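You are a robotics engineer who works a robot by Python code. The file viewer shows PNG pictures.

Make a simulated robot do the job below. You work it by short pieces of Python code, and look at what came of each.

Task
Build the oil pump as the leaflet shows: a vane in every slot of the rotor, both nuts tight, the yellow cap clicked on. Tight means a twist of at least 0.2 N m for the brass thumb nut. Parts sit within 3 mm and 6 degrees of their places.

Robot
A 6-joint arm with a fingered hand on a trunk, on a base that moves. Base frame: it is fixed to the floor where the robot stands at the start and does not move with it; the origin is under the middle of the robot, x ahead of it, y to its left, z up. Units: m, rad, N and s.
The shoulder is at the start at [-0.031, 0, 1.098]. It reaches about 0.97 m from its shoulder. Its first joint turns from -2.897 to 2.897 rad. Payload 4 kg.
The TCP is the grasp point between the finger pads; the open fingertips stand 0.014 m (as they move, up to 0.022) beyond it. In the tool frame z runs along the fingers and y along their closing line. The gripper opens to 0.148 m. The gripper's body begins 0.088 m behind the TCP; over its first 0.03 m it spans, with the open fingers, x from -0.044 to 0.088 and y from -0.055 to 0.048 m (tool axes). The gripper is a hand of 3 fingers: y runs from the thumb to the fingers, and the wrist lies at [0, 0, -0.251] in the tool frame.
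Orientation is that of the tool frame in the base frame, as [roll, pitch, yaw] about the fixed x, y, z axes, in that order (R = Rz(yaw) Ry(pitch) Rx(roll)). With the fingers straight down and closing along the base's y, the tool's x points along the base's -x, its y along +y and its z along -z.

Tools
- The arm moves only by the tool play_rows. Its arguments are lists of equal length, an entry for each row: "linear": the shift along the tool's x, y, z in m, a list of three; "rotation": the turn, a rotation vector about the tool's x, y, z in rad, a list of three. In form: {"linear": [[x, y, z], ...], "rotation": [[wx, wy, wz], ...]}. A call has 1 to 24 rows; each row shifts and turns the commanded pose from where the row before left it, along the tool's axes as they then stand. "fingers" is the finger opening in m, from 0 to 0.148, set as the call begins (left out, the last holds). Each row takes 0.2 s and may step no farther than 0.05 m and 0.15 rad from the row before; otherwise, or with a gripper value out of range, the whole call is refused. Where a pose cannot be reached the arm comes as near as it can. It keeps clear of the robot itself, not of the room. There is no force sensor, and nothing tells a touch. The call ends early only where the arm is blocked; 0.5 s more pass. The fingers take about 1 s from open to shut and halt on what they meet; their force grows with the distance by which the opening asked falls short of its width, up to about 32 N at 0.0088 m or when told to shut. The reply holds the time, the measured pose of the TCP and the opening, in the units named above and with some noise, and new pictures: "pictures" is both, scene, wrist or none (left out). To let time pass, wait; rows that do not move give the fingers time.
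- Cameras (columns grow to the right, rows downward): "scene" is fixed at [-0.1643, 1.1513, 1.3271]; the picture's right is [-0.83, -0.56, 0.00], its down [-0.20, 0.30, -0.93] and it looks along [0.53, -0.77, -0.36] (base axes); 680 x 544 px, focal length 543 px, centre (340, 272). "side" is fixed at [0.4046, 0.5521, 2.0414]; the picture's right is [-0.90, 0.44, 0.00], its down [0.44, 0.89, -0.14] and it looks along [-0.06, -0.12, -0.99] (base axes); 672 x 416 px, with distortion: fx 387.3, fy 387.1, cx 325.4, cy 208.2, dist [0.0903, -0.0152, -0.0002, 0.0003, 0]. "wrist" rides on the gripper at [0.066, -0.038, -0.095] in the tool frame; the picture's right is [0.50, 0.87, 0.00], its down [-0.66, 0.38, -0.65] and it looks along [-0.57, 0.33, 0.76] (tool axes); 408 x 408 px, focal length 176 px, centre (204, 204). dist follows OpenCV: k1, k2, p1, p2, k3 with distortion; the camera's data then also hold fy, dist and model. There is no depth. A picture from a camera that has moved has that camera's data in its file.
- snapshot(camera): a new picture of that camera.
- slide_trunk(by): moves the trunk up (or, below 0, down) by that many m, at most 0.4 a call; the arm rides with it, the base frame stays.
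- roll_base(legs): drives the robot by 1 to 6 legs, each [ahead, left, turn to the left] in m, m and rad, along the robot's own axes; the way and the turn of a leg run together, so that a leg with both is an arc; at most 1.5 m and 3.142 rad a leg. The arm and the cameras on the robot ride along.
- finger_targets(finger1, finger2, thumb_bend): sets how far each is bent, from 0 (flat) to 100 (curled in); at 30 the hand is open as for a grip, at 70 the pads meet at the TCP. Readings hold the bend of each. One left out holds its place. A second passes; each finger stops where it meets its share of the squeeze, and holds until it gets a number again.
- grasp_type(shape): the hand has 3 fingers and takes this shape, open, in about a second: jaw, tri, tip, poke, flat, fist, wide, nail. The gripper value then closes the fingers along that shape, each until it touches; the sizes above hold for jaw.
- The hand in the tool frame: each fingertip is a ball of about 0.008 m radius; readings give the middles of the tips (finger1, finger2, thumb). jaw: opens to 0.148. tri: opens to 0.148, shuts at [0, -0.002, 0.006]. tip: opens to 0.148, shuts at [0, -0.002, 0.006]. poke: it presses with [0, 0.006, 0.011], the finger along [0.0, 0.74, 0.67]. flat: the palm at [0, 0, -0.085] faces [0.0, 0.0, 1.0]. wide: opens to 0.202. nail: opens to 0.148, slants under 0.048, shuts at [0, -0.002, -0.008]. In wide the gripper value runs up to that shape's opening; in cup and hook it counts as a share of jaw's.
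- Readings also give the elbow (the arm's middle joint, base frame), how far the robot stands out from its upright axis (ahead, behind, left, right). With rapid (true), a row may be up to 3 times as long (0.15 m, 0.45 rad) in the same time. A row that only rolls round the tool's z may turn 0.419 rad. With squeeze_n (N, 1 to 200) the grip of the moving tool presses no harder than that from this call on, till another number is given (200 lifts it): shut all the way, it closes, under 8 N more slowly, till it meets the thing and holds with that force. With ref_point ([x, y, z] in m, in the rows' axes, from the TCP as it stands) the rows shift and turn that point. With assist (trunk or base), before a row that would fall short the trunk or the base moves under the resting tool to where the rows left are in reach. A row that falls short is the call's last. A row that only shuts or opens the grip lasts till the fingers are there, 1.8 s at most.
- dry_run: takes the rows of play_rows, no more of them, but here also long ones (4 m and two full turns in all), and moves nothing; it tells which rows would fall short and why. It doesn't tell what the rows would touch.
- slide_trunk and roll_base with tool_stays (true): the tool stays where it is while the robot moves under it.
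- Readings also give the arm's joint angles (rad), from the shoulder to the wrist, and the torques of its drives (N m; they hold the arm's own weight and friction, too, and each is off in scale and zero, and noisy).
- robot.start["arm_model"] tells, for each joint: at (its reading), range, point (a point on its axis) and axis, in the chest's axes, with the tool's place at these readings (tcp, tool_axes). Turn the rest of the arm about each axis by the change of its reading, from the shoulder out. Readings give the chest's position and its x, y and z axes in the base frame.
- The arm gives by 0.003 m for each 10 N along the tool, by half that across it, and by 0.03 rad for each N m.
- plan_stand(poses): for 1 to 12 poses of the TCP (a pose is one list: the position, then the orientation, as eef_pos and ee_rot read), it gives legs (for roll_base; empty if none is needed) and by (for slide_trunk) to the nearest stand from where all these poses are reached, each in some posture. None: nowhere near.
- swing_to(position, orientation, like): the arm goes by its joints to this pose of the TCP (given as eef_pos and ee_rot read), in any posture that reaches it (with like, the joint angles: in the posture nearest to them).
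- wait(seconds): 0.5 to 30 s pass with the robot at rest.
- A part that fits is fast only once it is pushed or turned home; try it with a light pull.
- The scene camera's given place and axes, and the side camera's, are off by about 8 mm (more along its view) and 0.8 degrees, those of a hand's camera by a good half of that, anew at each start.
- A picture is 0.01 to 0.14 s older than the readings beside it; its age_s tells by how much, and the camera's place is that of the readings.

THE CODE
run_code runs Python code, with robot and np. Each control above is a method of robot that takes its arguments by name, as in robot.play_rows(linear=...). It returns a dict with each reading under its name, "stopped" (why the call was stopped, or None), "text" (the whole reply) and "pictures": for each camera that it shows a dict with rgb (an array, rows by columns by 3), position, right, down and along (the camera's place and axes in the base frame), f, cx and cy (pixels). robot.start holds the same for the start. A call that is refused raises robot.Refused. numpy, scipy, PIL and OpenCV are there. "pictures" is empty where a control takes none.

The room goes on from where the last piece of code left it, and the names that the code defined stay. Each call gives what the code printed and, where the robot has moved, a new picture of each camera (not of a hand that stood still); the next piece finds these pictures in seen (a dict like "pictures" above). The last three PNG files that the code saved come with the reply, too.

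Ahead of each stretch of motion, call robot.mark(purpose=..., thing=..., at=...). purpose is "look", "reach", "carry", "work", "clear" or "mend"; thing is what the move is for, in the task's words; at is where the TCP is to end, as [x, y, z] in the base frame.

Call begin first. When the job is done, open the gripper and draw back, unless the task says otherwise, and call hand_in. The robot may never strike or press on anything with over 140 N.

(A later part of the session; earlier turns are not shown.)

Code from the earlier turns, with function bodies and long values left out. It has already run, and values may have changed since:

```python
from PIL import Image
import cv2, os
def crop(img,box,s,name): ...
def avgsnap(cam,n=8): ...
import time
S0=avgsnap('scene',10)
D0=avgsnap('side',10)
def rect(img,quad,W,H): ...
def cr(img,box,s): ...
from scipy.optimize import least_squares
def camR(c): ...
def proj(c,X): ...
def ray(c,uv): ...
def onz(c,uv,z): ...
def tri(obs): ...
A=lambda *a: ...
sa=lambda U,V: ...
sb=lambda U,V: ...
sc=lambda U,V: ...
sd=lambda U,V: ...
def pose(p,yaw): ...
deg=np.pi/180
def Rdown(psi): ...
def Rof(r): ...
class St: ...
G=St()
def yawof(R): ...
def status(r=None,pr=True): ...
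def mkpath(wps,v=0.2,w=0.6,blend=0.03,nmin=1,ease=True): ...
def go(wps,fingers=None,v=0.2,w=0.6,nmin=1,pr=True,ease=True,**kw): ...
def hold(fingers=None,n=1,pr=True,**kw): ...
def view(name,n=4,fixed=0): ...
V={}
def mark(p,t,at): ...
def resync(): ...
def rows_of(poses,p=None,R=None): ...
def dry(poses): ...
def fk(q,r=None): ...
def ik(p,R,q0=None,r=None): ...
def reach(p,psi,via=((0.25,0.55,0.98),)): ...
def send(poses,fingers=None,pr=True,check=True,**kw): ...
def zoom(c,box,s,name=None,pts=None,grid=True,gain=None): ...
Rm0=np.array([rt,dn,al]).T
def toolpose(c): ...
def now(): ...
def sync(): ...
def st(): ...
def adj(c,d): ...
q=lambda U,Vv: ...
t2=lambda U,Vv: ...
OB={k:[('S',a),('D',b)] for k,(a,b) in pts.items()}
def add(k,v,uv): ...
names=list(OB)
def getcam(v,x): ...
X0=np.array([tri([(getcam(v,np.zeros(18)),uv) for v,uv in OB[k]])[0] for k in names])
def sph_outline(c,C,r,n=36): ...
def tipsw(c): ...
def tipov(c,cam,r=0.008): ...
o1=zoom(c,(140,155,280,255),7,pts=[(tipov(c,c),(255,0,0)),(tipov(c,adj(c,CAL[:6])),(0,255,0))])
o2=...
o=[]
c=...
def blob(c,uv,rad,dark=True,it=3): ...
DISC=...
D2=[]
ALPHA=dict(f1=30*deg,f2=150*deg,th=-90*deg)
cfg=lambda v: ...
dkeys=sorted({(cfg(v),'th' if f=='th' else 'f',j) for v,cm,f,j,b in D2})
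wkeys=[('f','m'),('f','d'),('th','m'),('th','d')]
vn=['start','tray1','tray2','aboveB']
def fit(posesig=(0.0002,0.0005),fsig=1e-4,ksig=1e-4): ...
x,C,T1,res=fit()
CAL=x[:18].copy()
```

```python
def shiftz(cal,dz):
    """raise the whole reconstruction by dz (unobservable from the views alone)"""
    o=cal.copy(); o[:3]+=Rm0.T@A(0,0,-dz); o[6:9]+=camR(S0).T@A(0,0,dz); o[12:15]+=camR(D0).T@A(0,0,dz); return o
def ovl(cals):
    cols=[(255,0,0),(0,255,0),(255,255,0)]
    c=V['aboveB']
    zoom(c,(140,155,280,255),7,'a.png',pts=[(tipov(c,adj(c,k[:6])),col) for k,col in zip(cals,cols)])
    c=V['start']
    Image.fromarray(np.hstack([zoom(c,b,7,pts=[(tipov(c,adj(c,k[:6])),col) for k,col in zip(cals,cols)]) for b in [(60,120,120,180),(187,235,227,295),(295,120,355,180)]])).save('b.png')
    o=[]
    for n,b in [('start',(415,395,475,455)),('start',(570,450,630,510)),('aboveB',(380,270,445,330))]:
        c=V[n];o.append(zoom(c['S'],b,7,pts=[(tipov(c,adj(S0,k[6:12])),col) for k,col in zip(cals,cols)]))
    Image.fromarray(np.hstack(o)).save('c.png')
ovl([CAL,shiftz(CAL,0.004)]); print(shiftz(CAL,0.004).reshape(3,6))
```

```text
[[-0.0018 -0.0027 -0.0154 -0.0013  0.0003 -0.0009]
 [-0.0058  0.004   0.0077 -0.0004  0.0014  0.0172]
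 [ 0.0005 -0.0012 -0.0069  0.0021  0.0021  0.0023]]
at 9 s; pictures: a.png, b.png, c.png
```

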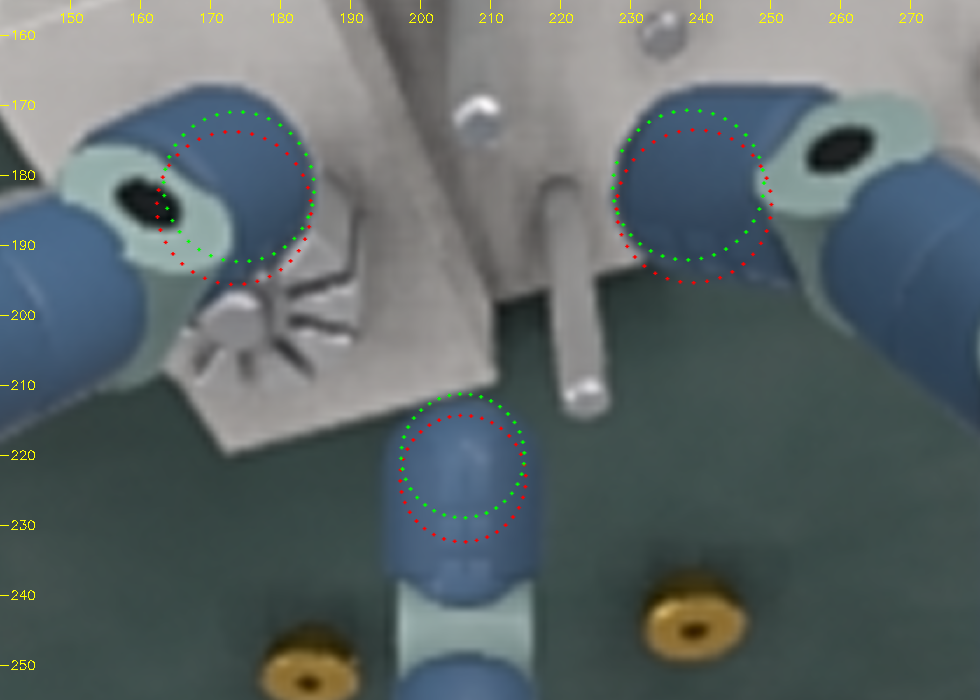

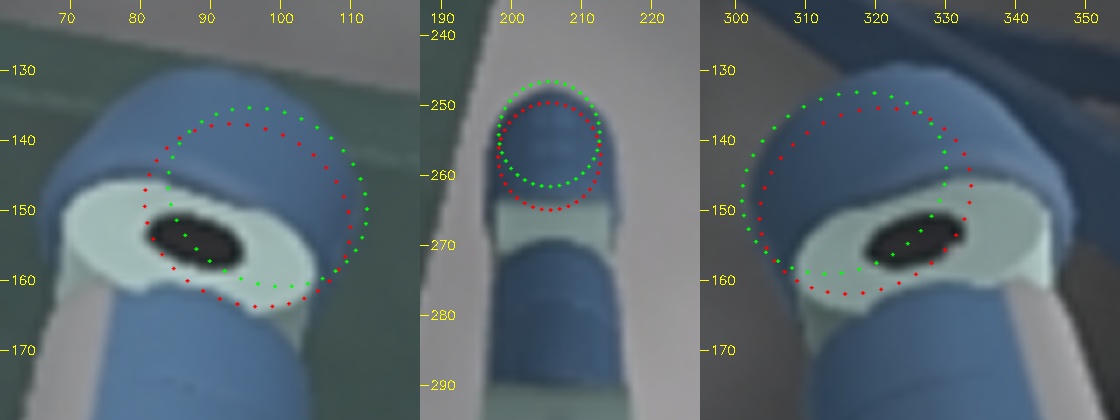

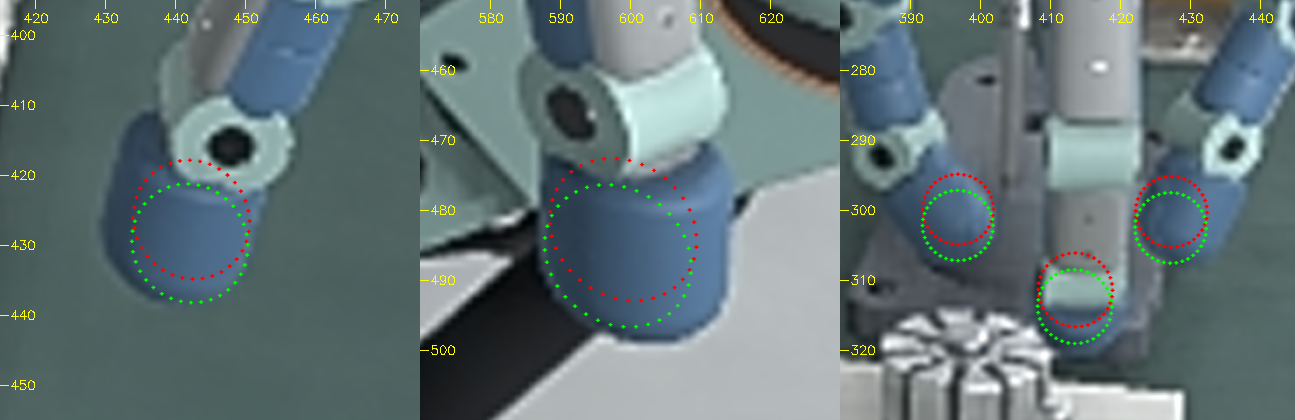

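```python
CAL=shiftz(CAL,0.004)
T1={k:v+A(0,0,0.004) for k,v in T1.items()}
from scipy.ndimage import map_coordinates
PR={}
for i in range(6): PR[f'w{i}']=CAL[i]; PR[f's{i}']=CAL[6+i]; PR[f'd{i}']=CAL[12+i]
PR['wf']=0.0; PR['wk']=0.0
def getv(P,pre): return np.array([P.get(f'{pre}{i}',0.0) for i in range(6)])
def light(c): return {k:c[k] for k in('position','right','down','along','f','cx','cy','fy','dist') if k in c}
def kind(c): return {408:'w',544:'s',416:'d'}[c['rgb'].shape[0]]
def cal(c,P=None):
    P=P or PR; k=kind(c); o=light(c)
    if k=='w' and f"{c.get('name')}_0" in P: o=adj(o,getv(P,c['name']+'_'))
    o=adj(o,getv(P,k))
    if k=='w':
        o['f']=o['f']*(1+P['wf'])
        if P['wk']: o['dist']=[P['wk'],0,0,0,0]
    return o
EZ=A(0,0,1)
def Rz(a): return np.array([[np.cos(a),-np.sin(a),0],[np.sin(a),np.cos(a),0],[0,0,1]])
def seg(a,b,n,m=0.12):
    s=np.linspace(m,1-m,n)[:,None]; return np.array(a)+(np.array(b)-np.array(a))*s, np.tile(np.array(b)-np.array(a),(n,1))
def circ(c,r,n=24,R=np.eye(3),a0=0,a1=2*np.pi,r2=None):
    t=a0+(a1-a0)*(np.arange(n)+0.5)/n; r2=r if r2 is None else r2
    return np.array(c)+np.c_[r*np.cos(t),r2*np.sin(t),0*t]@R.T, np.c_[-r*np.sin(t),r2*np.cos(t),0*t]@R.T
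def cyl(a,b,r,cp,n=10,m=0.05):
    a=np.array(a);b=np.array(b);ax=(b-a)/np.linalg.norm(b-a);d=cp-a;d=d-ax*(d@ax);L=np.linalg.norm(d);d/=L;s=np.cross(ax,d)
    k=r/L;o=[]
    for sg in(1,-1):
        off=r*(d*k+sg*s*np.sqrt(1-k*k));o.append(seg(a+off,b+off,n,m))
    return o
def box(c,R,hx,hy,z0,z1,cp,n=(8,8,3),bottom=True,inner=True):
    """edges of a box; returns list of (X,T,visible)"""
    c=np.array(c);q=R.T@(cp-c);o=[];W=lambda x,y,z:c+R@A(x,y,z)
    vx={1:q[0]>hx,-1:q[0]<-hx};vy={1:q[1]>hy,-1:q[1]<-hy}
    for s in(1,-1):
        o.append(seg(W(-hx,s*hy,z1),W(hx,s*hy,z1),n[0])+(inner or not vy[s],)); o.append(seg(W(s*hx,-hy,z1),W(s*hx,hy,z1),n[1])+(inner or not vx[s],))
        o.append(seg(W(-hx,s*hy,z0),W(hx,s*hy,z0),n[0])+(bottom and vy[s],)); o.append(seg(W(s*hx,-hy,z0),W(s*hx,hy,z0),n[1])+(bottom and vx[s],))
        for t in(1,-1): o.append(seg(W(s*hx,t*hy,z0),W(s*hx,t*hy,z1),n[2],0.2)+((vx[s]!=vy[t]),))
    return o
def cat(L):
    X=np.vstack([l[0] for l in L]);T=np.vstack([l[1] for l in L]);v=np.concatenate([np.broadcast_to(l[2] if len(l)>2 else True,len(l[0])) for l in L]);return X,T,v
def handmask(c):
    if 'mask' in c: return c['mask']
    im=c['rgb'];hsv=cv2.cvtColor(im,cv2.COLOR_RGB2HSV).astype(int);H,S_,V_=hsv[...,0],hsv[...,1],hsv[...,2]
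    blue=(H>98)&(H<112)&(S_>85)&(V_>50); mint=(H>68)&(H<95)&(S_>22)&(V_>108)
    m=cv2.morphologyEx((blue|mint).astype(np.uint8),cv2.MORPH_OPEN,np.ones((3,3),np.uint8))
    if kind(c)=='w':
        m[310:]=1
        # grey backs of the near fingers lie outside their blue pads
        for y in range(190,312):
            l=np.nonzero(m[y,40:185])[0]; r=np.nonzero(m[y,228:380])[0]
            if len(l): x=40+l.min(); m[y,max(x-(42 if y>212 else 3),0):x]=1
            if len(r): x=228+r.max(); m[y,x:x+(24 if y>212 else 3)]=1
    c['mask']=cv2.dilate(m,np.ones((5,5),np.uint8)).astype(bool); return c['mask']
def measure(c,X,T,vis,cam,win,thr=5):
    u=proj(cam,X);t=proj(cam,X+T/np.linalg.norm(T,axis=1)[:,None]*1e-4)-u;t/=np.linalg.norm(t,axis=1)[:,None]+1e-12;n=np.c_[-t[:,1],t[:,0]]
    Hh,Ww=c['rgb'].shape[:2]
    ok=vis&(u[:,0]>3)&(u[:,0]<Ww-3)&(u[:,1]>3)&(u[:,1]<Hh-3)&(((X-cam['position'])@cam['along'])>0.02)
    ui=np.clip(np.nan_to_num(u),0,[Ww-1,Hh-1]).astype(int); ok&=~handmask(c)[ui[:,1],ui[:,0]]
    s=np.arange(-win-1.5,win+1.51,0.25);prof=0
    img=c['f32'] if 'f32' in c else c['rgb'].astype(float)
    for dt in(-0.6,0,0.6):
        q=u[:,None,:]+n[:,None,:]*s[None,:,None]+t[:,None,:]*dt-0.5
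        prof=prof+np.stack([map_coordinates(img[...,k],[q[...,1],q[...,0]],order=1,mode='nearest') for k in range(3)],-1)/3
    g=np.linalg.norm(prof[:,4:]-prof[:,:-4],axis=2)/np.sqrt(3);sg=s[2:-2]
    pk=np.zeros_like(g,bool);pk[:,1:-1]=(g[:,1:-1]>=g[:,:-2])&(g[:,1:-1]>=g[:,2:]);pk[:,np.abs(sg)>win]=False
    k=np.argmax(g*pk*np.exp(-0.5*(sg/win)**2),1);i=np.arange(len(u));gm=g[i,k];ok&=pk[i,k]&(gm>thr)
    w=np.clip(g-0.6*gm[:,None],0,None)*(np.abs(sg[None]-sg[k][:,None])<=1.01);off=(w*sg).sum(1)/(w.sum(1)+1e-9)
    return ok,u+n*off[:,None],n,np.minimum(gm/20,1)**0.5
def efit(items,free,wins=(3,2,1.3,1.0),prior=None,P=None,pr=True,extra=None,thr=5):
    """items: list of (picture, model(P,campos)[,weight]); free: parameter names; prior: name->(mean,sigma)"""
    P=dict(P or PR);prior=prior or {}
    for win in wins:
        M=[]
        for it in items:
            c,mod=it[:2];cam=cal(c,P);X,T,v=cat(mod(P,cam['position']));M.append(measure(c,X,T,v,cam,win,thr))
        def res(x,split=False):
            Q=dict(P);Q.update(zip(free,x));o=[];cc={}
            for it,(ok,m,n,w) in zip(items,M):
                c,mod=it[:2]
                if id(c) not in cc: cc[id(c)]=cal(c,Q)
                cam=cc[id(c)];X=cat(mod(Q,cam['position']))[0][ok]
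                o.append(((proj(cam,X)-m[ok])*n[ok]).sum(1)*(1 if split else w[ok]*(it[2] if len(it)>2 else 1)/0.3) if ok.any() else np.zeros(0))
            if split: return o
            e=np.concatenate(o); e=np.sign(e)*np.sqrt(2*sc2*np.log1p(e*e/(2*sc2)))
            return np.r_[e,[(Q[k]-prior[k][0])/prior[k][1] if k in prior else (Q[k]-P[k])/0.05 for k in free],extra(Q) if extra else []]
        sc2=max(win/1.5,0.7)**2
        s=least_squares(res,np.array([P[k] for k in free]),x_scale=0.001,max_nfev=8,diff_step=None);P.update(zip(free,s.x))
    sd_=np.sqrt(np.diag(np.linalg.pinv(s.jac.T@s.jac)))
    if pr:
        print(' '.join(f"{k}={P[k]:.5f}({e*1000:.2f})" for k,e in zip(free,sd_)))
        print('rms',[(len(o),round(float(np.sqrt(np.mean(o**2))),2) if len(o) else 0) for o in res(s.x,True)])
    return P
def show(c,mods,box_,s,name=None,P=None,gain=None):
    P=P or PR;cam=cal(c,P);L=[]
    for m in mods: L+=m(P,cam['position'])
    X,T,v=cat(L)
    if box_ is None:
        u=proj(cam,X[v]);lo=np.clip(u.min(0)-8,0,None);hi=np.minimum(u.max(0)+8,c['rgb'].shape[1::-1]);box_=(lo[0],lo[1],hi[0],hi[1]);s=min(s,1100/max(hi-lo))
    return zoom(c,box_,s,name,pts=proj(cam,X[v]),gain=gain)
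# tray frame: origin at the middle of the tray's far end (vane end), x along the tray toward the block... u across
e1=T1['tray1']-T1['blk1'];yaw=np.arctan2(e1[1],e1[0]);print(yaw/deg)
org=(T1['blk1']+T1['blk2'])/2
for k in ['blk1','blk2','blk3','blk4','tray1','tray2','dowA','dowB','rotor','v_a','v_b','v_c','v_d','scr1','scr2']: print(k,Rz(yaw).T@(T1[k]-org*A(1,1,0)))
e2=T1['stud_near_top']-T1['stud_far_top'];yaw2=np.arctan2(e2[1],e2[0]);print(yaw2/deg)
for k in ['bore','dh_near','dh_far','stud_near_top','stud_far_top','bolt1','bolt2','bolt3']: print(k,Rz(yaw2).T@(T1[k]-T1['bore']*A(1,1,0)))
```

```text
109.41423412788721
blk1 [-0.     -0.0502  0.8893]
blk2 [0.     0.0502 0.8896]
blk3 [ 0.061  -0.0494  0.89  ]
blk4 [0.0619 0.051  0.8909]
tray1 [ 0.2909 -0.0502  0.8629]
tray2 [0.2905 0.0507 0.8636]
dowA [ 0.0826 -0.0276  0.9241]
dowB [0.0828 0.0291 0.9248]
rotor [ 0.031  -0.0003  0.9158]
v_a [ 0.2695 -0.0283  0.8756]
v_b [0.2693 0.0277 0.8754]
v_c [ 0.1336 -0.0284  0.876 ]
v_d [0.1334 0.0276 0.8759]
scr1 [ 0.1102 -0.0002  0.8635]
scr2 [0.2835 0.0002 0.8633]
109.36699111224004
bore [0.     0.     0.8917]
dh_near [0.0296 0.017  0.8907]
dh_far [-0.0303 -0.0176  0.8917]
stud_near_top [ 0.0446 -0.0001  0.9499]
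stud_far_top [-0.0439 -0.0001  0.9491]
bolt1 [ 0.0617 -0.0328  0.8639]
bolt2 [0.0613 0.0311 0.8634]
bolt3 [-0.0622  0.031   0.864 ]
at 9 s; pictures: none, as the robot has not moved
```

```python
PR.update(tx=org[0],ty=org[1],tyaw=yaw,tz=0.863,tL=0.2907,tW=0.0503,bL=0.0615,bz=0.890,z0=0.851,
  vx0=0.1335,vp=0.034,vy=0.028,vyc=0.0,vw=0.0066,vt=0.0015,vz=0.876,dx=0.0827,dy=0.028,dyc=0.0,dz=0.9245,dr=0.0035,
  hx=T1['bore'][0],hy=T1['bore'][1],hyaw=yaw2,hz=0.891,hf=0.8635,sx=0.044,sr=0.003,sz=0.951,hdx=0.030,hdy=0.0173,hdr=0.004,hbr=0.0055,hR=0.030,hC=0.027,fx=0.070,fy=0.040,box=0.062,boy=0.032,bor=0.004)
def TW(P,x,y,z): return A(P['tx'],P['ty'],0)+Rz(P['tyaw'])@A(x,y,z)
def HW(P,x,y,z): return A(P['hx'],P['hy'],0)+Rz(P['hyaw'])@A(x,y,z)
def m_tray(P,cp):
    R=Rz(P['tyaw']);W=P['tW'];q=R.T@(cp-TW(P,0,0,0));o=[]
    for s in(1,-1):
        near=s*q[1]>W
        if near: o.append(seg(TW(P,0,s*W,P['z0']),TW(P,P['tL'],s*W,P['z0']),40,0.03))
        else: o.append(seg(TW(P,P['bL']+0.04,s*W,P['tz']),TW(P,P['tL'],s*W,P['tz']),40,0.03))
        o.append(seg(TW(P,0,s*W,P['bz']),TW(P,P['bL'],s*W,P['bz']),10)+(not near,))
        o.append(seg(TW(P,0,s*W,P['tz']),TW(P,0,s*W,P['bz']),4)+(near!=(q[0]<0),))
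    o.append(seg(TW(P,P['tL'],-W,P['z0'] if q[0]>P['tL'] else P['tz']),TW(P,P['tL'],W,P['z0'] if q[0]>P['tL'] else P['tz']),20,0.05))
    o.append(seg(TW(P,0,-W,P['bz']),TW(P,0,W,P['bz']),20,0.05)+(q[0]>0,))
    return o
def vanepos(P,i):
    return TW(P,P['vx0']+P['vp']*(i//2),P['vyc']+P['vy']*(1 if i%2==0 else -1),0)
def m_vanes(ids=range(10)):
    def m(P,cp):
        o=[]
        for i in ids: o+=box(vanepos(P,i),Rz(P['tyaw']),P['vt'],P['vw'],P['tz'],P['vz'],cp,n=(1,4,3),bottom=False,inner=False)
        return o
    return m
def dowpos(P,s): return TW(P,P['dx'],P['dyc']+s*P['dy'],0)
def m_dow(ids=(1,-1)):
    def m(P,cp):
        o=[]
        for s in ids: b=dowpos(P,s); o+=cyl(b+EZ*P['tz'],b+EZ*(P['dz']-0.003),P['dr'],cp,14)
        return o
    return m
def stadium(c,R,C,r,n=14,ns=8):
    return [circ(c+R@A(C,0,0),r,n,R,-np.pi/2,np.pi/2),circ(c-R@A(C,0,0),r,n,R,np.pi/2,1.5*np.pi),seg(c+R@A(C,r,0),c+R@A(-C,r,0),ns,0.06),seg(c+R@A(-C,-r,0),c+R@A(C,-r,0),ns,0.06)]
def m_studs(zlo=None):
    def m(P,cp):
        o=[]
        for s in(1,-1): o+=cyl(HW(P,s*P['sx'],0,zlo or P['hz']),HW(P,s*P['sx'],0,P['sz']-0.012),P['sr'],cp,12)
        return o
    return m
def m_holes(ids=(1,-1),bore=True):
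    def m(P,cp):
        o=[circ(HW(P,0,0,P['hz']),P['hbr'],20)] if bore else []
        for s in ids: o.append(circ(HW(P,s*P['hdx'],s*P['hdy'],P['hz']),P['hdr'],16))
        return o
    return m
def m_flange(P,cp):
    R=Rz(P['hyaw']);o=box(HW(P,0,0,0),R,P['fx'],P['fy'],P['z0'],P['hf'],cp,n=(16,10,1),inner=False,bottom=False)
    o=[(X,T,v&unocc(X,cp,P)) for X,T,v in o]
    for s in(1,-1):
        for t in(1,-1): X,T=circ(HW(P,s*P['box'],t*P['boy'],P['hf']),P['bor'],10); o.append((X,T,unocc(X,cp,P)))
    return o
def unocc(X,cp,P,top=None):
    top=top or P['hz'];R=Rz(P['hyaw']);ok=np.ones(len(X),bool)
    for z in np.linspace(P['hf']+0.002,top,6):
        q=(X+(cp-X)*((z-X[:,2])/(cp[2]-X[:,2]))[:,None]-HW(P,0,0,0))@R
        ok&=(np.hypot(np.clip(np.abs(q[:,0])-P['hC'],0,None),q[:,1])>P['hR']+0.002)|(X[:,2]>z)
    return ok
for n in vn: V[n]['name']=n
items=[(V[n],m) for n in ['tray1','tray2','aboveB','start'] for m in (m_tray,m_vanes(),m_dow())]+[(S0,m) for m in (m_tray,m_vanes(),m_dow(),m_studs(),m_holes(),m_flange)]+[(D0,m) for m in (m_tray,m_holes(),m_flange)]+[(V['aboveB'],m) for m in(m_studs(),m_holes(),m_flange)]+[(V['tray2'],m_flange)]
objfree='tx ty tyaw tz tL tW bz z0 vx0 vp vy vw vt vz dx dy dr hx hy hyaw hz hf sx sr hdx hdy hdr hbr fx fy box boy bor'.split()
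PR=efit(items,objfree)
show(V['aboveB'],[m_tray,m_vanes(),m_dow()],(125,45,408,230),4.5,'a.png')
show(V['aboveB'],[m_studs(),m_holes(),m_flange],(5,170,115,280),9,'b.png')
show(S0,[m_tray,m_vanes(),m_dow(),m_studs(),m_holes(),m_flange],(320,245,445,460),5,'c.png')
```

```text
tx=0.24091(0.09) ty=0.37906(0.13) tyaw=1.90997(0.31) tz=0.86395(0.12) tL=0.29087(0.16) tW=0.04997(0.05) bz=0.89022(0.14) z0=0.85092(0.12) vx0=0.13434(0.15) vp=0.03406(0.02) vy=0.02795(0.04) vw=0.00566(0.05) vt=0.00122(0.04) vz=0.87581(0.07) dx=0.08264(0.15) dy=0.02823(0.07) dr=0.00398(0.05) hx=0.30359(0.11) hy=0.23116(0.14) hyaw=1.91076(1.81) hz=0.89117(0.13) hf=0.86378(0.17) sx=0.04433(0.36) sr=0.00162(0.10) hdx=0.03031(0.19) hdy=0.01748(0.17) hdr=0.00374(0.12) hbr=0.00612(0.12) fx=0.07165(0.35) fy=0.04157(0.22) box=0.06207(0.17) boy=0.03191(0.14) bor=0.00412(0.10)
rms [(99, 0.23), (65, 0.3), (26, 0.46), (101, 0.33), (82, 0.23), (27, 0.42), (99, 0.36), (99, 0.17), (43, 0.36), (49, 0.4), (44, 0.46), (17, 0.38), (134, 0.32), (110, 0.17), (51, 0.41), (48, 0.79), (50, 0.33), (40, 0.28), (133, 0.25), (52, 0.17), (67, 0.24), (29, 0.28), (40, 0.23), (14, 0.35), (16, 0.59)]
at 9 s; pictures: a.png, b.png, c.png
```

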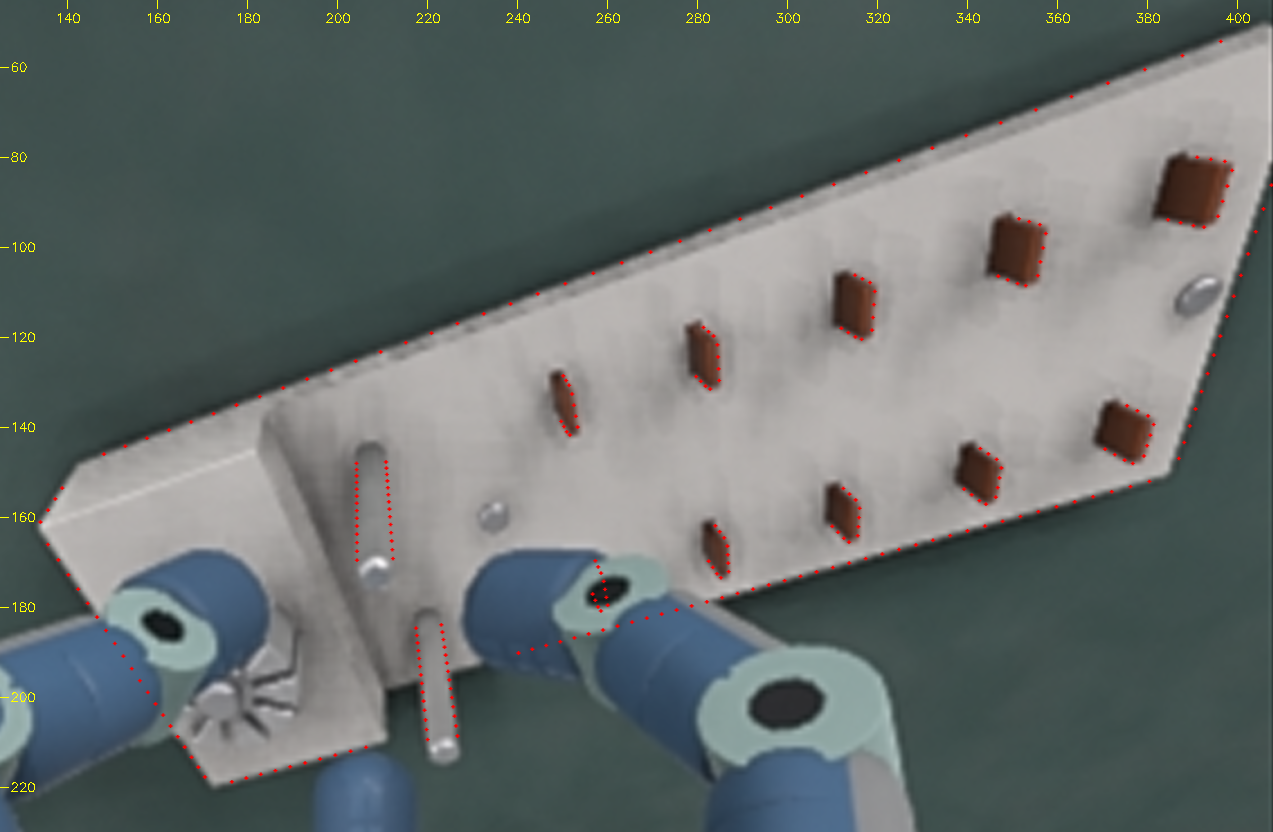

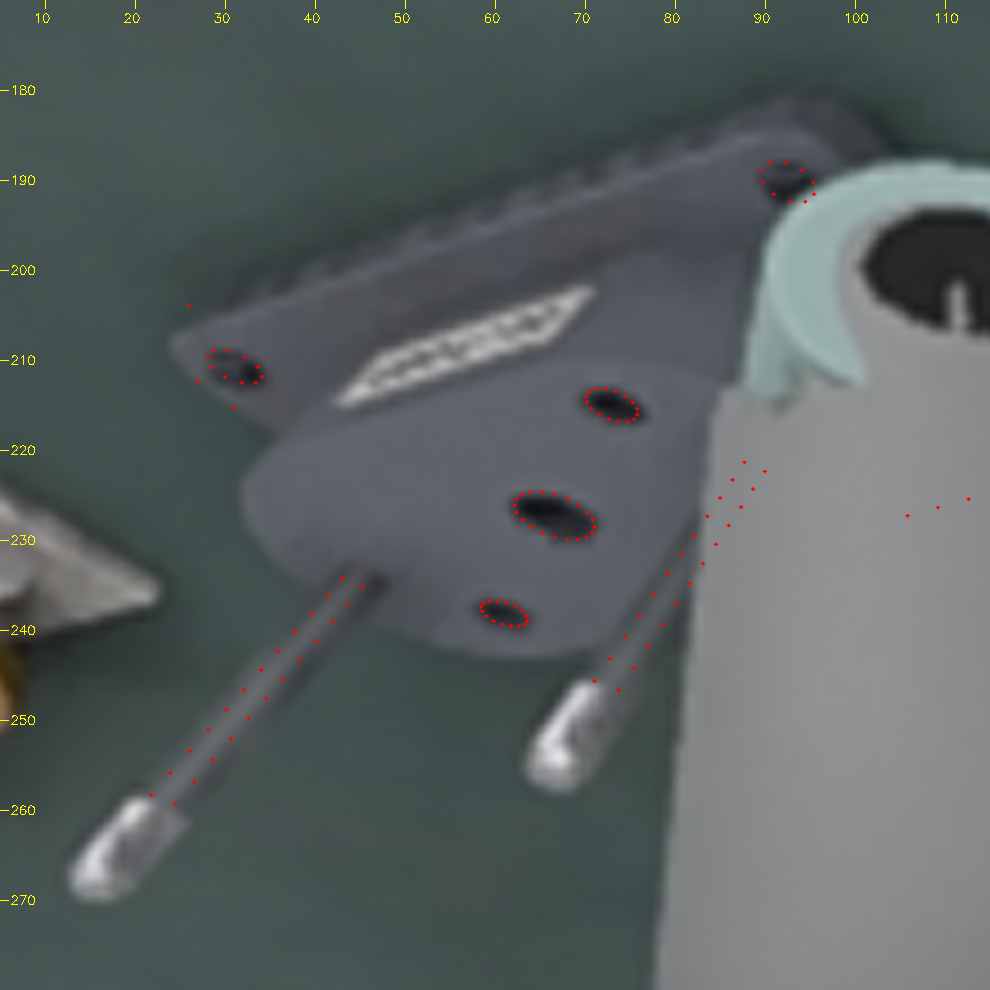

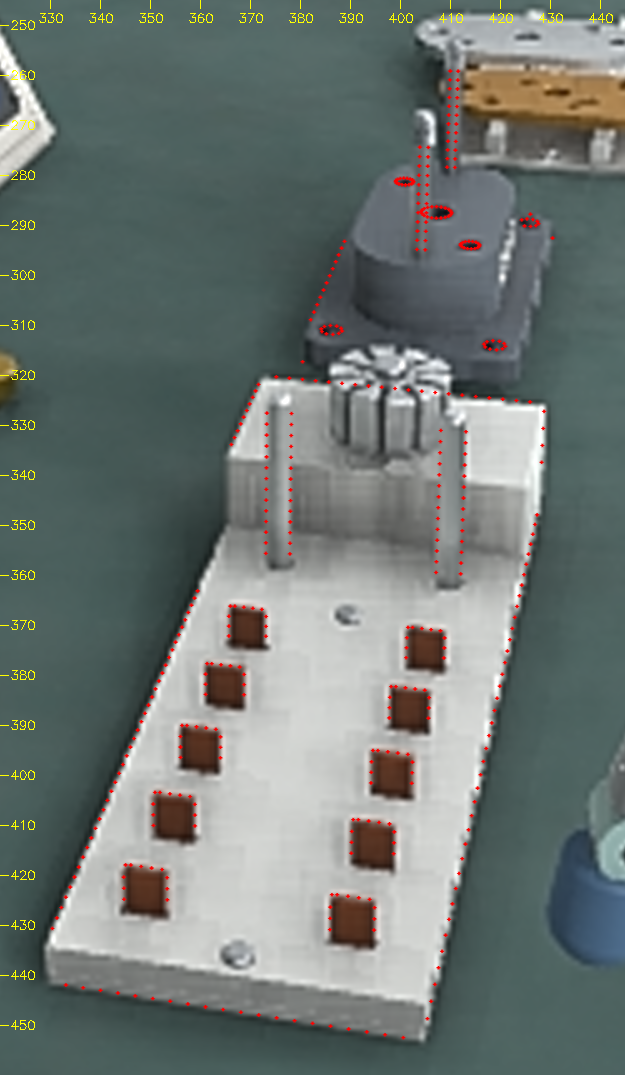

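```python
b=dowpos(PR,1); print(b)
go([((b[0],b[1],0.921),150*deg)],fingers=0.024,v=0.08); st()
c=view('atB',4,3)
show(c,[m_tray,m_vanes(),m_dow()],(140,110,280,250),7,'a.png')
zoom(c['S'],(365,270,460,370),9,'b.png')
```

```text
[0.1868 0.4476 0.    ]
t=10.0 pos=[0.186  0.448  0.9225] yaw=150.00 meas-cmd(mm)=[-0.79  0.39  1.5 ] rot(deg)=[-0.03  0.02  0.  ] open=0.0228 j=[-1.147, 0.492, 0.0, 1.822, -0.202, 0.773, 0.239] stop=None
  cam-tool [0.1852 0.4464 0.9223] yaw 150.05 tilt [-0.06  0.06] true-cmd mm [-1.62 -1.24  1.32] deg [0.06 0.06 0.05] tips [[0.017, 0.0099, 0.0053], [-0.0168, 0.0098, 0.0067], [-0.0005, -0.0207, 0.0063]] tq [-2.49, -15.54, 0.56, -4.36, -0.19, -0.3, -0.16]
at 10 s; pictures: scene, wrist, side, a.png, b.png
```

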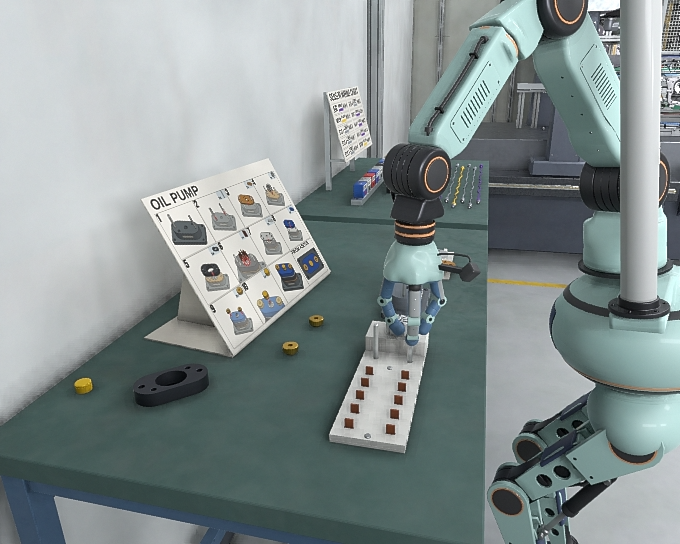

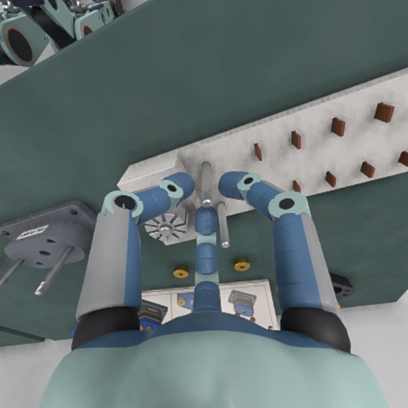

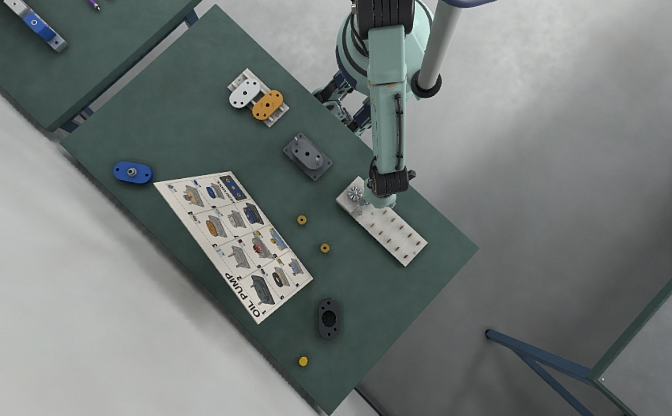

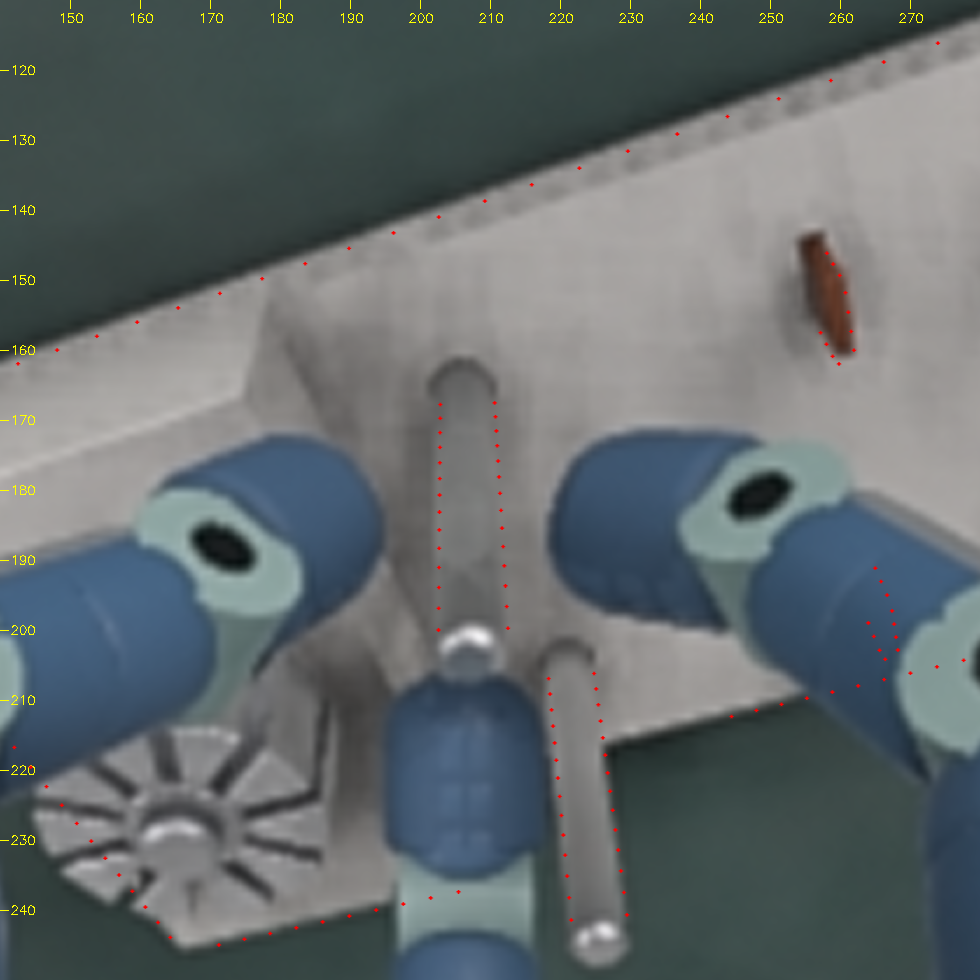

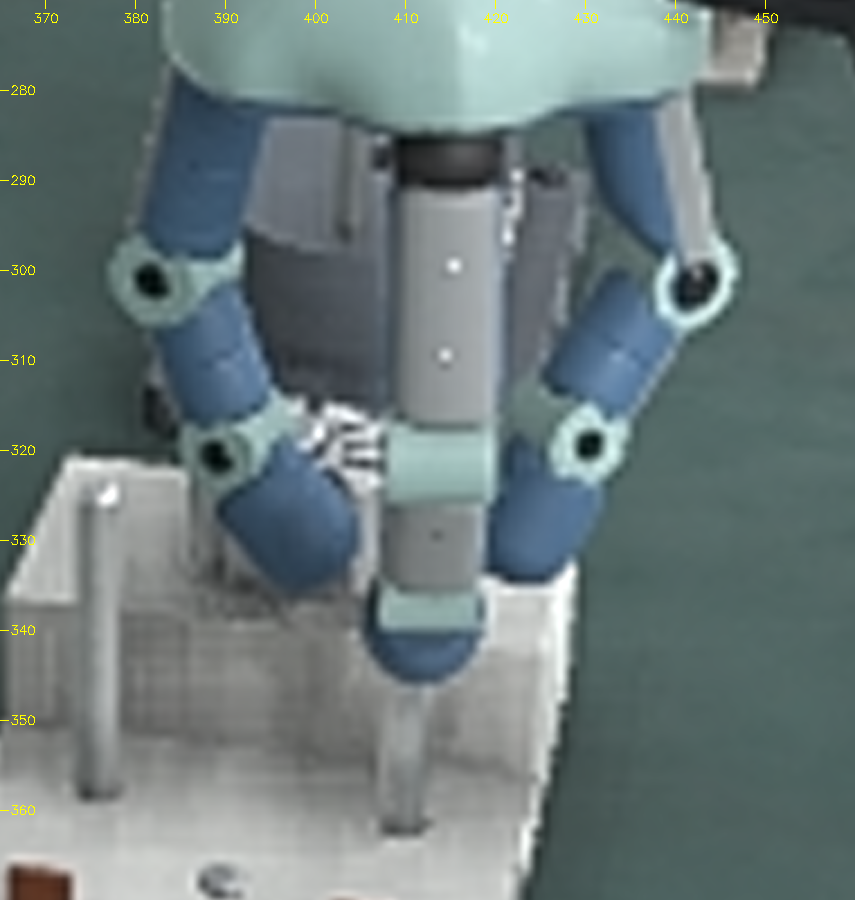

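```python
def addview(n):
    for i in range(6): PR.setdefault(f'{n}_{i}',0.0)
def vfree(ns,rot=True): return [f'{n}_{i}' for n in ns for i in range(6 if rot else 3)]
def vprior(ns,ps=0.0007,rs_=0.0007): return {f'{n}_{i}':(0,ps if i<3 else rs_) for n in ns for i in range(6)}
def truetool(c,P=None):
    P=P or PR; return toolpose(adj(light(c),getv(P,c['name']+'_')))
vn=['start','tray1','tray2','aboveB','atB']
for n in vn: addview(n)
V['aboveB']['cmd']=G.log[-2][:2]; V['atB']['cmd']=G.log[-1][:2]
PR['sr']=0.003
items=[(V[n],m) for n in vn for m in (m_tray,m_vanes(),m_dow())]+[(S0,m) for m in (m_tray,m_vanes(),m_dow(),m_holes(),m_flange)]+[(D0,m) for m in (m_tray,m_holes(),m_flange)]+[(V[n],m) for n in('aboveB','atB') for m in(m_holes(),m_flange)]+[(V['tray2'],m_flange)]
of=[k for k in objfree if k not in('sx','sr')]
pri=vprior(vn,0.0007,0.001); pri.update({f'w{i}':(PR[f'w{i}'],0.0005 if i<3 else 0.002) for i in range(6)});pri.update({f's{i}':(PR[f's{i}'],0.002) for i in range(6)});pri.update({f'd{i}':(PR[f'd{i}'],0.004) for i in range(6)});pri['wf']=(0,0.01)
t=time.time()
P2=efit(items,of+vfree(vn)+[f'{a}{i}' for a in 'wsd' for i in range(6)]+['wf'],prior=pri,wins=(2,1.3,1.0)); print(time.time()-t)
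for n in vn:
    c=V[n];p_,R_=truetool(c,P2); print(n,p_,'cam',(toolpose(c)[0]-p_)*1000,'eef',(c['r']['eef_pos']-p_)*1000,'cmd',(c['cmd'][0]-p_)*1000 if 'cmd' in c else '')
```

```text
tx=0.23982(0.85) ty=0.37894(0.72) tyaw=1.90998(1.20) tz=0.86342(0.81) tL=0.29082(0.54) tW=0.05022(0.10) bz=0.88938(0.80) z0=0.85112(0.81) vx0=0.13456(0.29) vp=0.03405(0.06) vy=0.02801(0.07) vw=0.00563(0.04) vt=0.00121(0.03) vz=0.87627(0.78) dx=0.08250(0.21) dy=0.02807(0.08) dr=0.00404(0.04) hx=0.30282(0.99) hy=0.23047(0.96) hyaw=1.90853(2.11) hz=0.89048(0.85) hf=0.86322(0.88) hdx=0.03016(0.16) hdy=0.01725(0.13) hdr=0.00385(0.08) hbr=0.00603(0.09) fx=0.07162(0.40) fy=0.04149(0.23) box=0.06213(0.21) boy=0.03206(0.14) bor=0.00449(0.09) start_0=0.00005(0.49) start_1=-0.00021(0.46) start_2=-0.00045(0.49) start_3=0.00024(0.90) start_4=-0.00004(0.87) start_5=-0.00003(0.78) tray1_0=-0.00006(0.40) tray1_1=0.00036(0.42) tray1_2=0.00087(0.42) tray1_3=-0.00014(0.89) tray1_4=-0.00003(0.85) tray1_5=0.00026(0.69) tray2_0=0.00013(0.36) tray2_1=-0.00041(0.37) tray2_2=0.00015(0.34) tray2_3=0.00093(0.90) tray2_4=-0.00002(0.74) tray2_5=0.00022(0.62) aboveB_0=-0.00046(0.40) aboveB_1=-0.00014(0.39) aboveB_2=-0.00073(0.37) aboveB_3=0.00021(0.86) aboveB_4=0.00051(0.65) aboveB_5=0.00005(0.56) atB_0=0.00032(0.40) atB_1=0.00038(0.38) atB_2=0.00034(0.40) atB_3=-0.00044(0.87) atB_4=-0.00028(0.65) atB_5=-0.00013(0.56) w0=-0.00181(0.47) w1=-0.00273(0.48) w2=-0.01528(0.48) w3=0.00189(1.12) w4=0.00087(1.00) w5=0.00054(1.02) s0=-0.00480(1.13) s1=0.00304(0.92) s2=0.00767(1.32) s3=-0.00151(0.88) s4=0.00131(1.15) s5=0.01653(1.24) d0=0.00114(2.89) d1=0.00032(2.89) d2=-0.00832(2.13) d3=0.00365(2.40) d4=0.00181(2.41) d5=0.00317(1.32) wf=-0.00172(2.13)
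rms [(49, 0.25), (45, 0.21), (17, 0.16), (99, 0.22), (62, 0.25), (29, 0.27), (101, 0.17), (82, 0.16), (25, 0.35), (103, 0.11), (99, 0.13), (44, 0.41), (78, 0.21), (73, 0.11), (39, 0.32), (134, 0.28), (110, 0.15), (54, 0.43), (50, 0.35), (41, 0.25), (133, 0.15), (52, 0.15), (67, 0.29), (39, 0.2), (14, 0.24), (52, 0.24), (18, 0.38), (17, 0.31)]
202.27229475975037
start [-0.0598  0.6886  0.9885] cam [ 0.4384  0.1966 -0.1856] eef [ 0.0388 -0.8226 -1.4931] cmd 
tray1 [0.0114 0.62   0.9848] cam [-0.8151 -0.281   0.4108] eef [-0.3272  1.8117 -0.9078] cmd 
tray2 [0.1409 0.5385 0.9748] cam [ 0.3278 -0.0653  0.452 ] eef [-0.1283 -0.5465 -0.1979] cmd 
aboveB [0.186  0.4445 0.9687] cam [ 0.5996  0.4022 -0.446 ] eef [ 0.6832  1.294  -0.9329] cmd [ 0.5832  0.594  -0.7329]
atB [0.1857 0.4467 0.9224] cam [-0.5543 -0.2901 -0.0284] eef [0.2828 1.3439 0.1475] cmd [ 1.0691  0.949  -1.3525]
at 10 s; pictures: none, as the robot has not moved
```

```python
PR=P2
class Track(dict):
    def __init__(s,*a): super().__init__(*a); s.used=set()
    def __getitem__(s,k): s.used.add(k); return dict.__getitem__(s,k)
    def get(s,k,d=None): s.used.add(k); return dict.get(s,k,d)
def camR(c):
    if '_R' not in c or c['_Rk'] is not c['right']:
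        R=np.array([c['right'],c['down'],c['along']]).T; u,s,vt=np.linalg.svd(R); c['_R']=u@vt; c['_Rk']=c['right']
    return c['_R']
def efit(items,free,wins=(3,2,1.3,1.0),prior=None,P=None,pr=True,thr=5,iters=3,extra=None):
    P=dict(P or PR);prior=prior or {};P0=dict(P);nf=len(free)
    for win in wins:
        M=[]
        for it in items:
            c,mod=it[:2];Tm=Track(P);Tc=Track(P);cam=cal(c,Tc);X,T,v=cat(mod(Tm,cam['position']));M.append(measure(c,X,T,v,cam,win,thr)+(Tm.used,Tc.used))
        sc2=max(win/1.5,0.7)**2
        for _ in range(iters):
            H=np.zeros((nf,nf));g=np.zeros(nf);E=[];cams={}
            def getc(c,k):
                if (id(c),k) not in cams:
                    Q=P
                    if k: Q=dict(P);Q[k]+=1e-5
                    cams[id(c),k]=cal(c,Q)
                return cams[id(c),k]
            for it,(ok,m,n,w,um,uc) in zip(items,M):
                c,mod=it[:2]
                if not ok.any(): E.append(np.zeros(0));continue
                cam=getc(c,None);X=cat(mod(P,cam['position']))[0][ok];m=m[ok];n=n[ok];f=lambda cm,X:((proj(cm,X)-m)*n).sum(1)
                e=f(cam,X);E.append(e);J=np.zeros((len(e),nf))
                for j,k in enumerate(free):
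                    if k in um or k in uc:
                        cm=getc(c,k) if k in uc else cam;X2=X
                        if k in um: Q=dict(P);Q[k]+=1e-5;X2=cat(mod(Q,cam['position']))[0][ok]
                        J[:,j]=(f(cm,X2)-e)/1e-5
                ww=(w[ok]*(it[2] if len(it)>2 else 1)/0.3)**2/(1+(e/0.3)**2/(2*sc2))
                H+=J.T@(J*ww[:,None]);g+=J.T@(ww*e)
            for j,k in enumerate(free):
                mu,sg=prior.get(k,(P0[k],0.05));H[j,j]+=1/sg**2;g[j]+=(P[k]-mu)/sg**2
            if extra:
                e=np.array(extra(P));J=np.zeros((len(e),nf))
                for j,k in enumerate(free): Q=dict(P);Q[k]+=1e-5;J[:,j]=(np.array(extra(Q))-e)/1e-5
                H+=J.T@J;g+=J.T@e
            d=-np.linalg.solve(H,g)
            for j,k in enumerate(free): P[k]+=d[j]
            if np.abs(d).max()<1e-5: break
    sd_=np.sqrt(np.diag(np.linalg.inv(H)));G.sd=dict(zip(free,sd_))
    if pr:
        print(' '.join(f"{k}={P[k]:.5f}({e*1000:.2f})" for k,e in zip(free,sd_) if pr=='all' or '_' not in k))
        print('rms',[(len(o),round(float(np.sqrt(np.mean(o**2))),2) if len(o) else 0) for o in E])
    return P
_view=view
def view(name,n=4,fixed=0):
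    c=_view(name,n,fixed); c['cmd']=(G.p.copy(),G.R.copy()); addview(name); return c
hold(fingers=0.0,squeeze_n=20); st()
c=view('gripB',4,0)
zoom(c,(160,140,260,240),9,'a.png')
```

```text
t=11.4 pos=[0.1852 0.447  0.9219] yaw=150.00 meas-cmd(mm)=[-1.59 -0.61  0.9 ] rot(deg)=[ 0.08 -0.05  0.  ] open=0.0043 j=[-1.145, 0.492, 0.0, 1.822, -0.202, 0.771, 0.239] stop=None
  cam-tool [0.1869 0.4468 0.9222] yaw 149.99 tilt [0.06 0.06] true-cmd mm [ 0.07 -0.81  1.18] deg [ 0.06 -0.06 -0.01] tips [[0.0073, 0.0054, 0.0067], [-0.0067, 0.0035, 0.0046], [0.0005, -0.0094, 0.0054]] tq [-2.72, -16.0, 0.62, -4.53, -0.14, -0.23, -0.15]
at 11 s; pictures: scene, wrist, side, a.png
```

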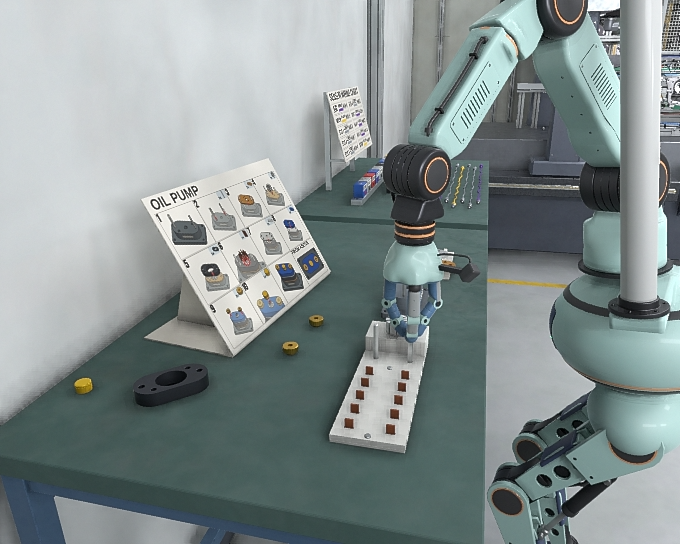

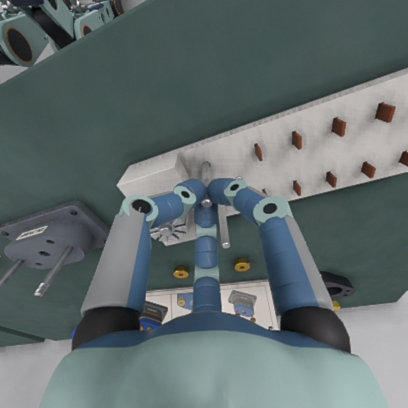

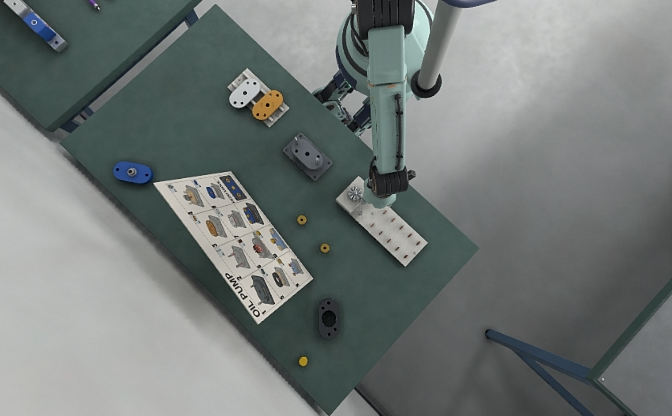

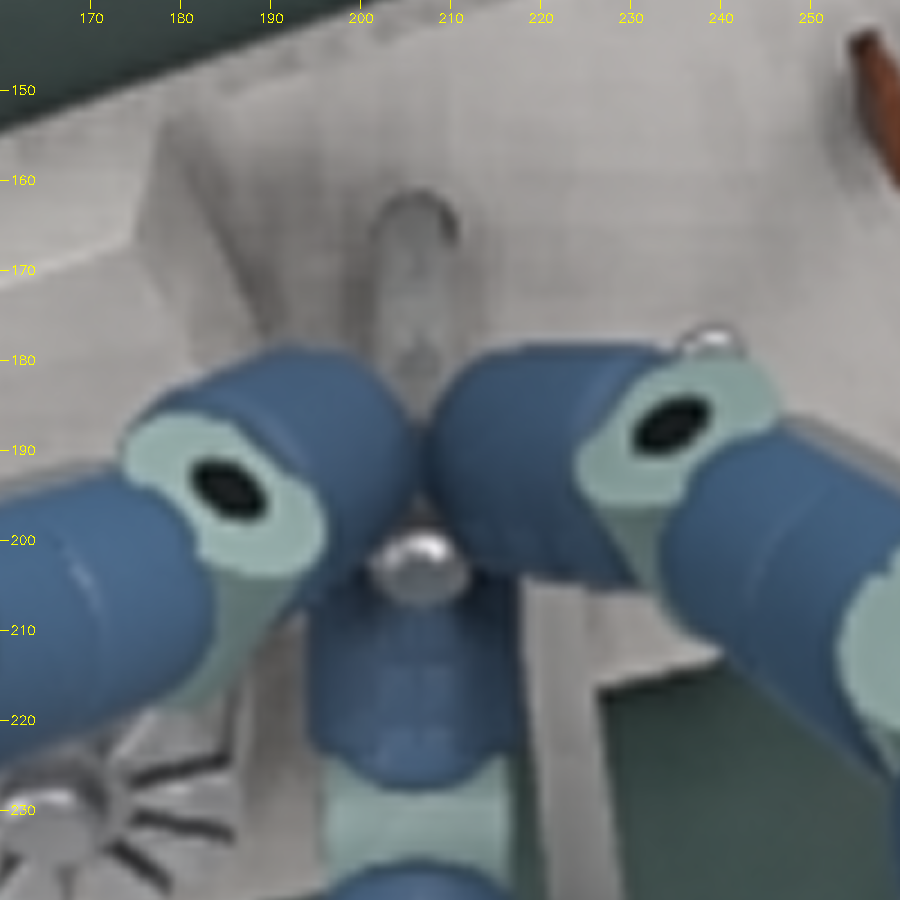

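```python
hn=HW(PR,PR['hdx'],PR['hdy'],PR['hz']); print(hn)
wp=[((G.p[0],G.p[1],0.95),None,0.08),((G.p[0]+0.005,G.p[1],0.99),None),((0.235,0.40,1.005),None),((0.255,0.29,1.0),None),((hn[0]-0.006,hn[1]+0.002,0.985),None,0.1),((hn[0],hn[1],0.978),None,0.05)]
print(dry(mkpath(wp))['text'])
mark('carry','first dowel pin',(hn[0],hn[1],0.93))
go(wp); st()
c=view('overN',4,4)
show(c,[m_studs(),m_holes(),m_flange],(130,100,290,260),6.5,'a.png')
show(c['S'],[m_studs(),m_holes()],(375,215,455,325),9,'b.png')
```

```text
[0.2766 0.2532 0.8905]
every row is in reach
fingertips at the last pose, as now bent (base frame): [[0.273, 0.261, 0.972], [0.284, 0.253, 0.973], [0.272, 0.246, 0.973]]
t=14.1 pos=[0.2748 0.2526 0.9784] yaw=150.00 meas-cmd(mm)=[-1.75 -0.61  0.4 ] rot(deg)=[-0.    0.07  0.  ] open=0.0044 j=[-0.73, 0.134, 0.0, 2.122, -0.145, 0.773, -0.22] stop=None
  cam-tool [0.2763 0.2528 0.9787] yaw 150.13 tilt [-0.09  0.1 ] true-cmd mm [-0.24 -0.37  0.69] deg [0.1  0.09 0.13] tips [[0.0076, 0.0043, 0.0061], [-0.0067, 0.0035, 0.0046], [0.0005, -0.0094, 0.0054]] tq [-2.05, -10.8, 0.53, -4.98, -0.21, -0.21, -0.14]
at 14 s; pictures: scene, wrist, side, a.png, b.png
```

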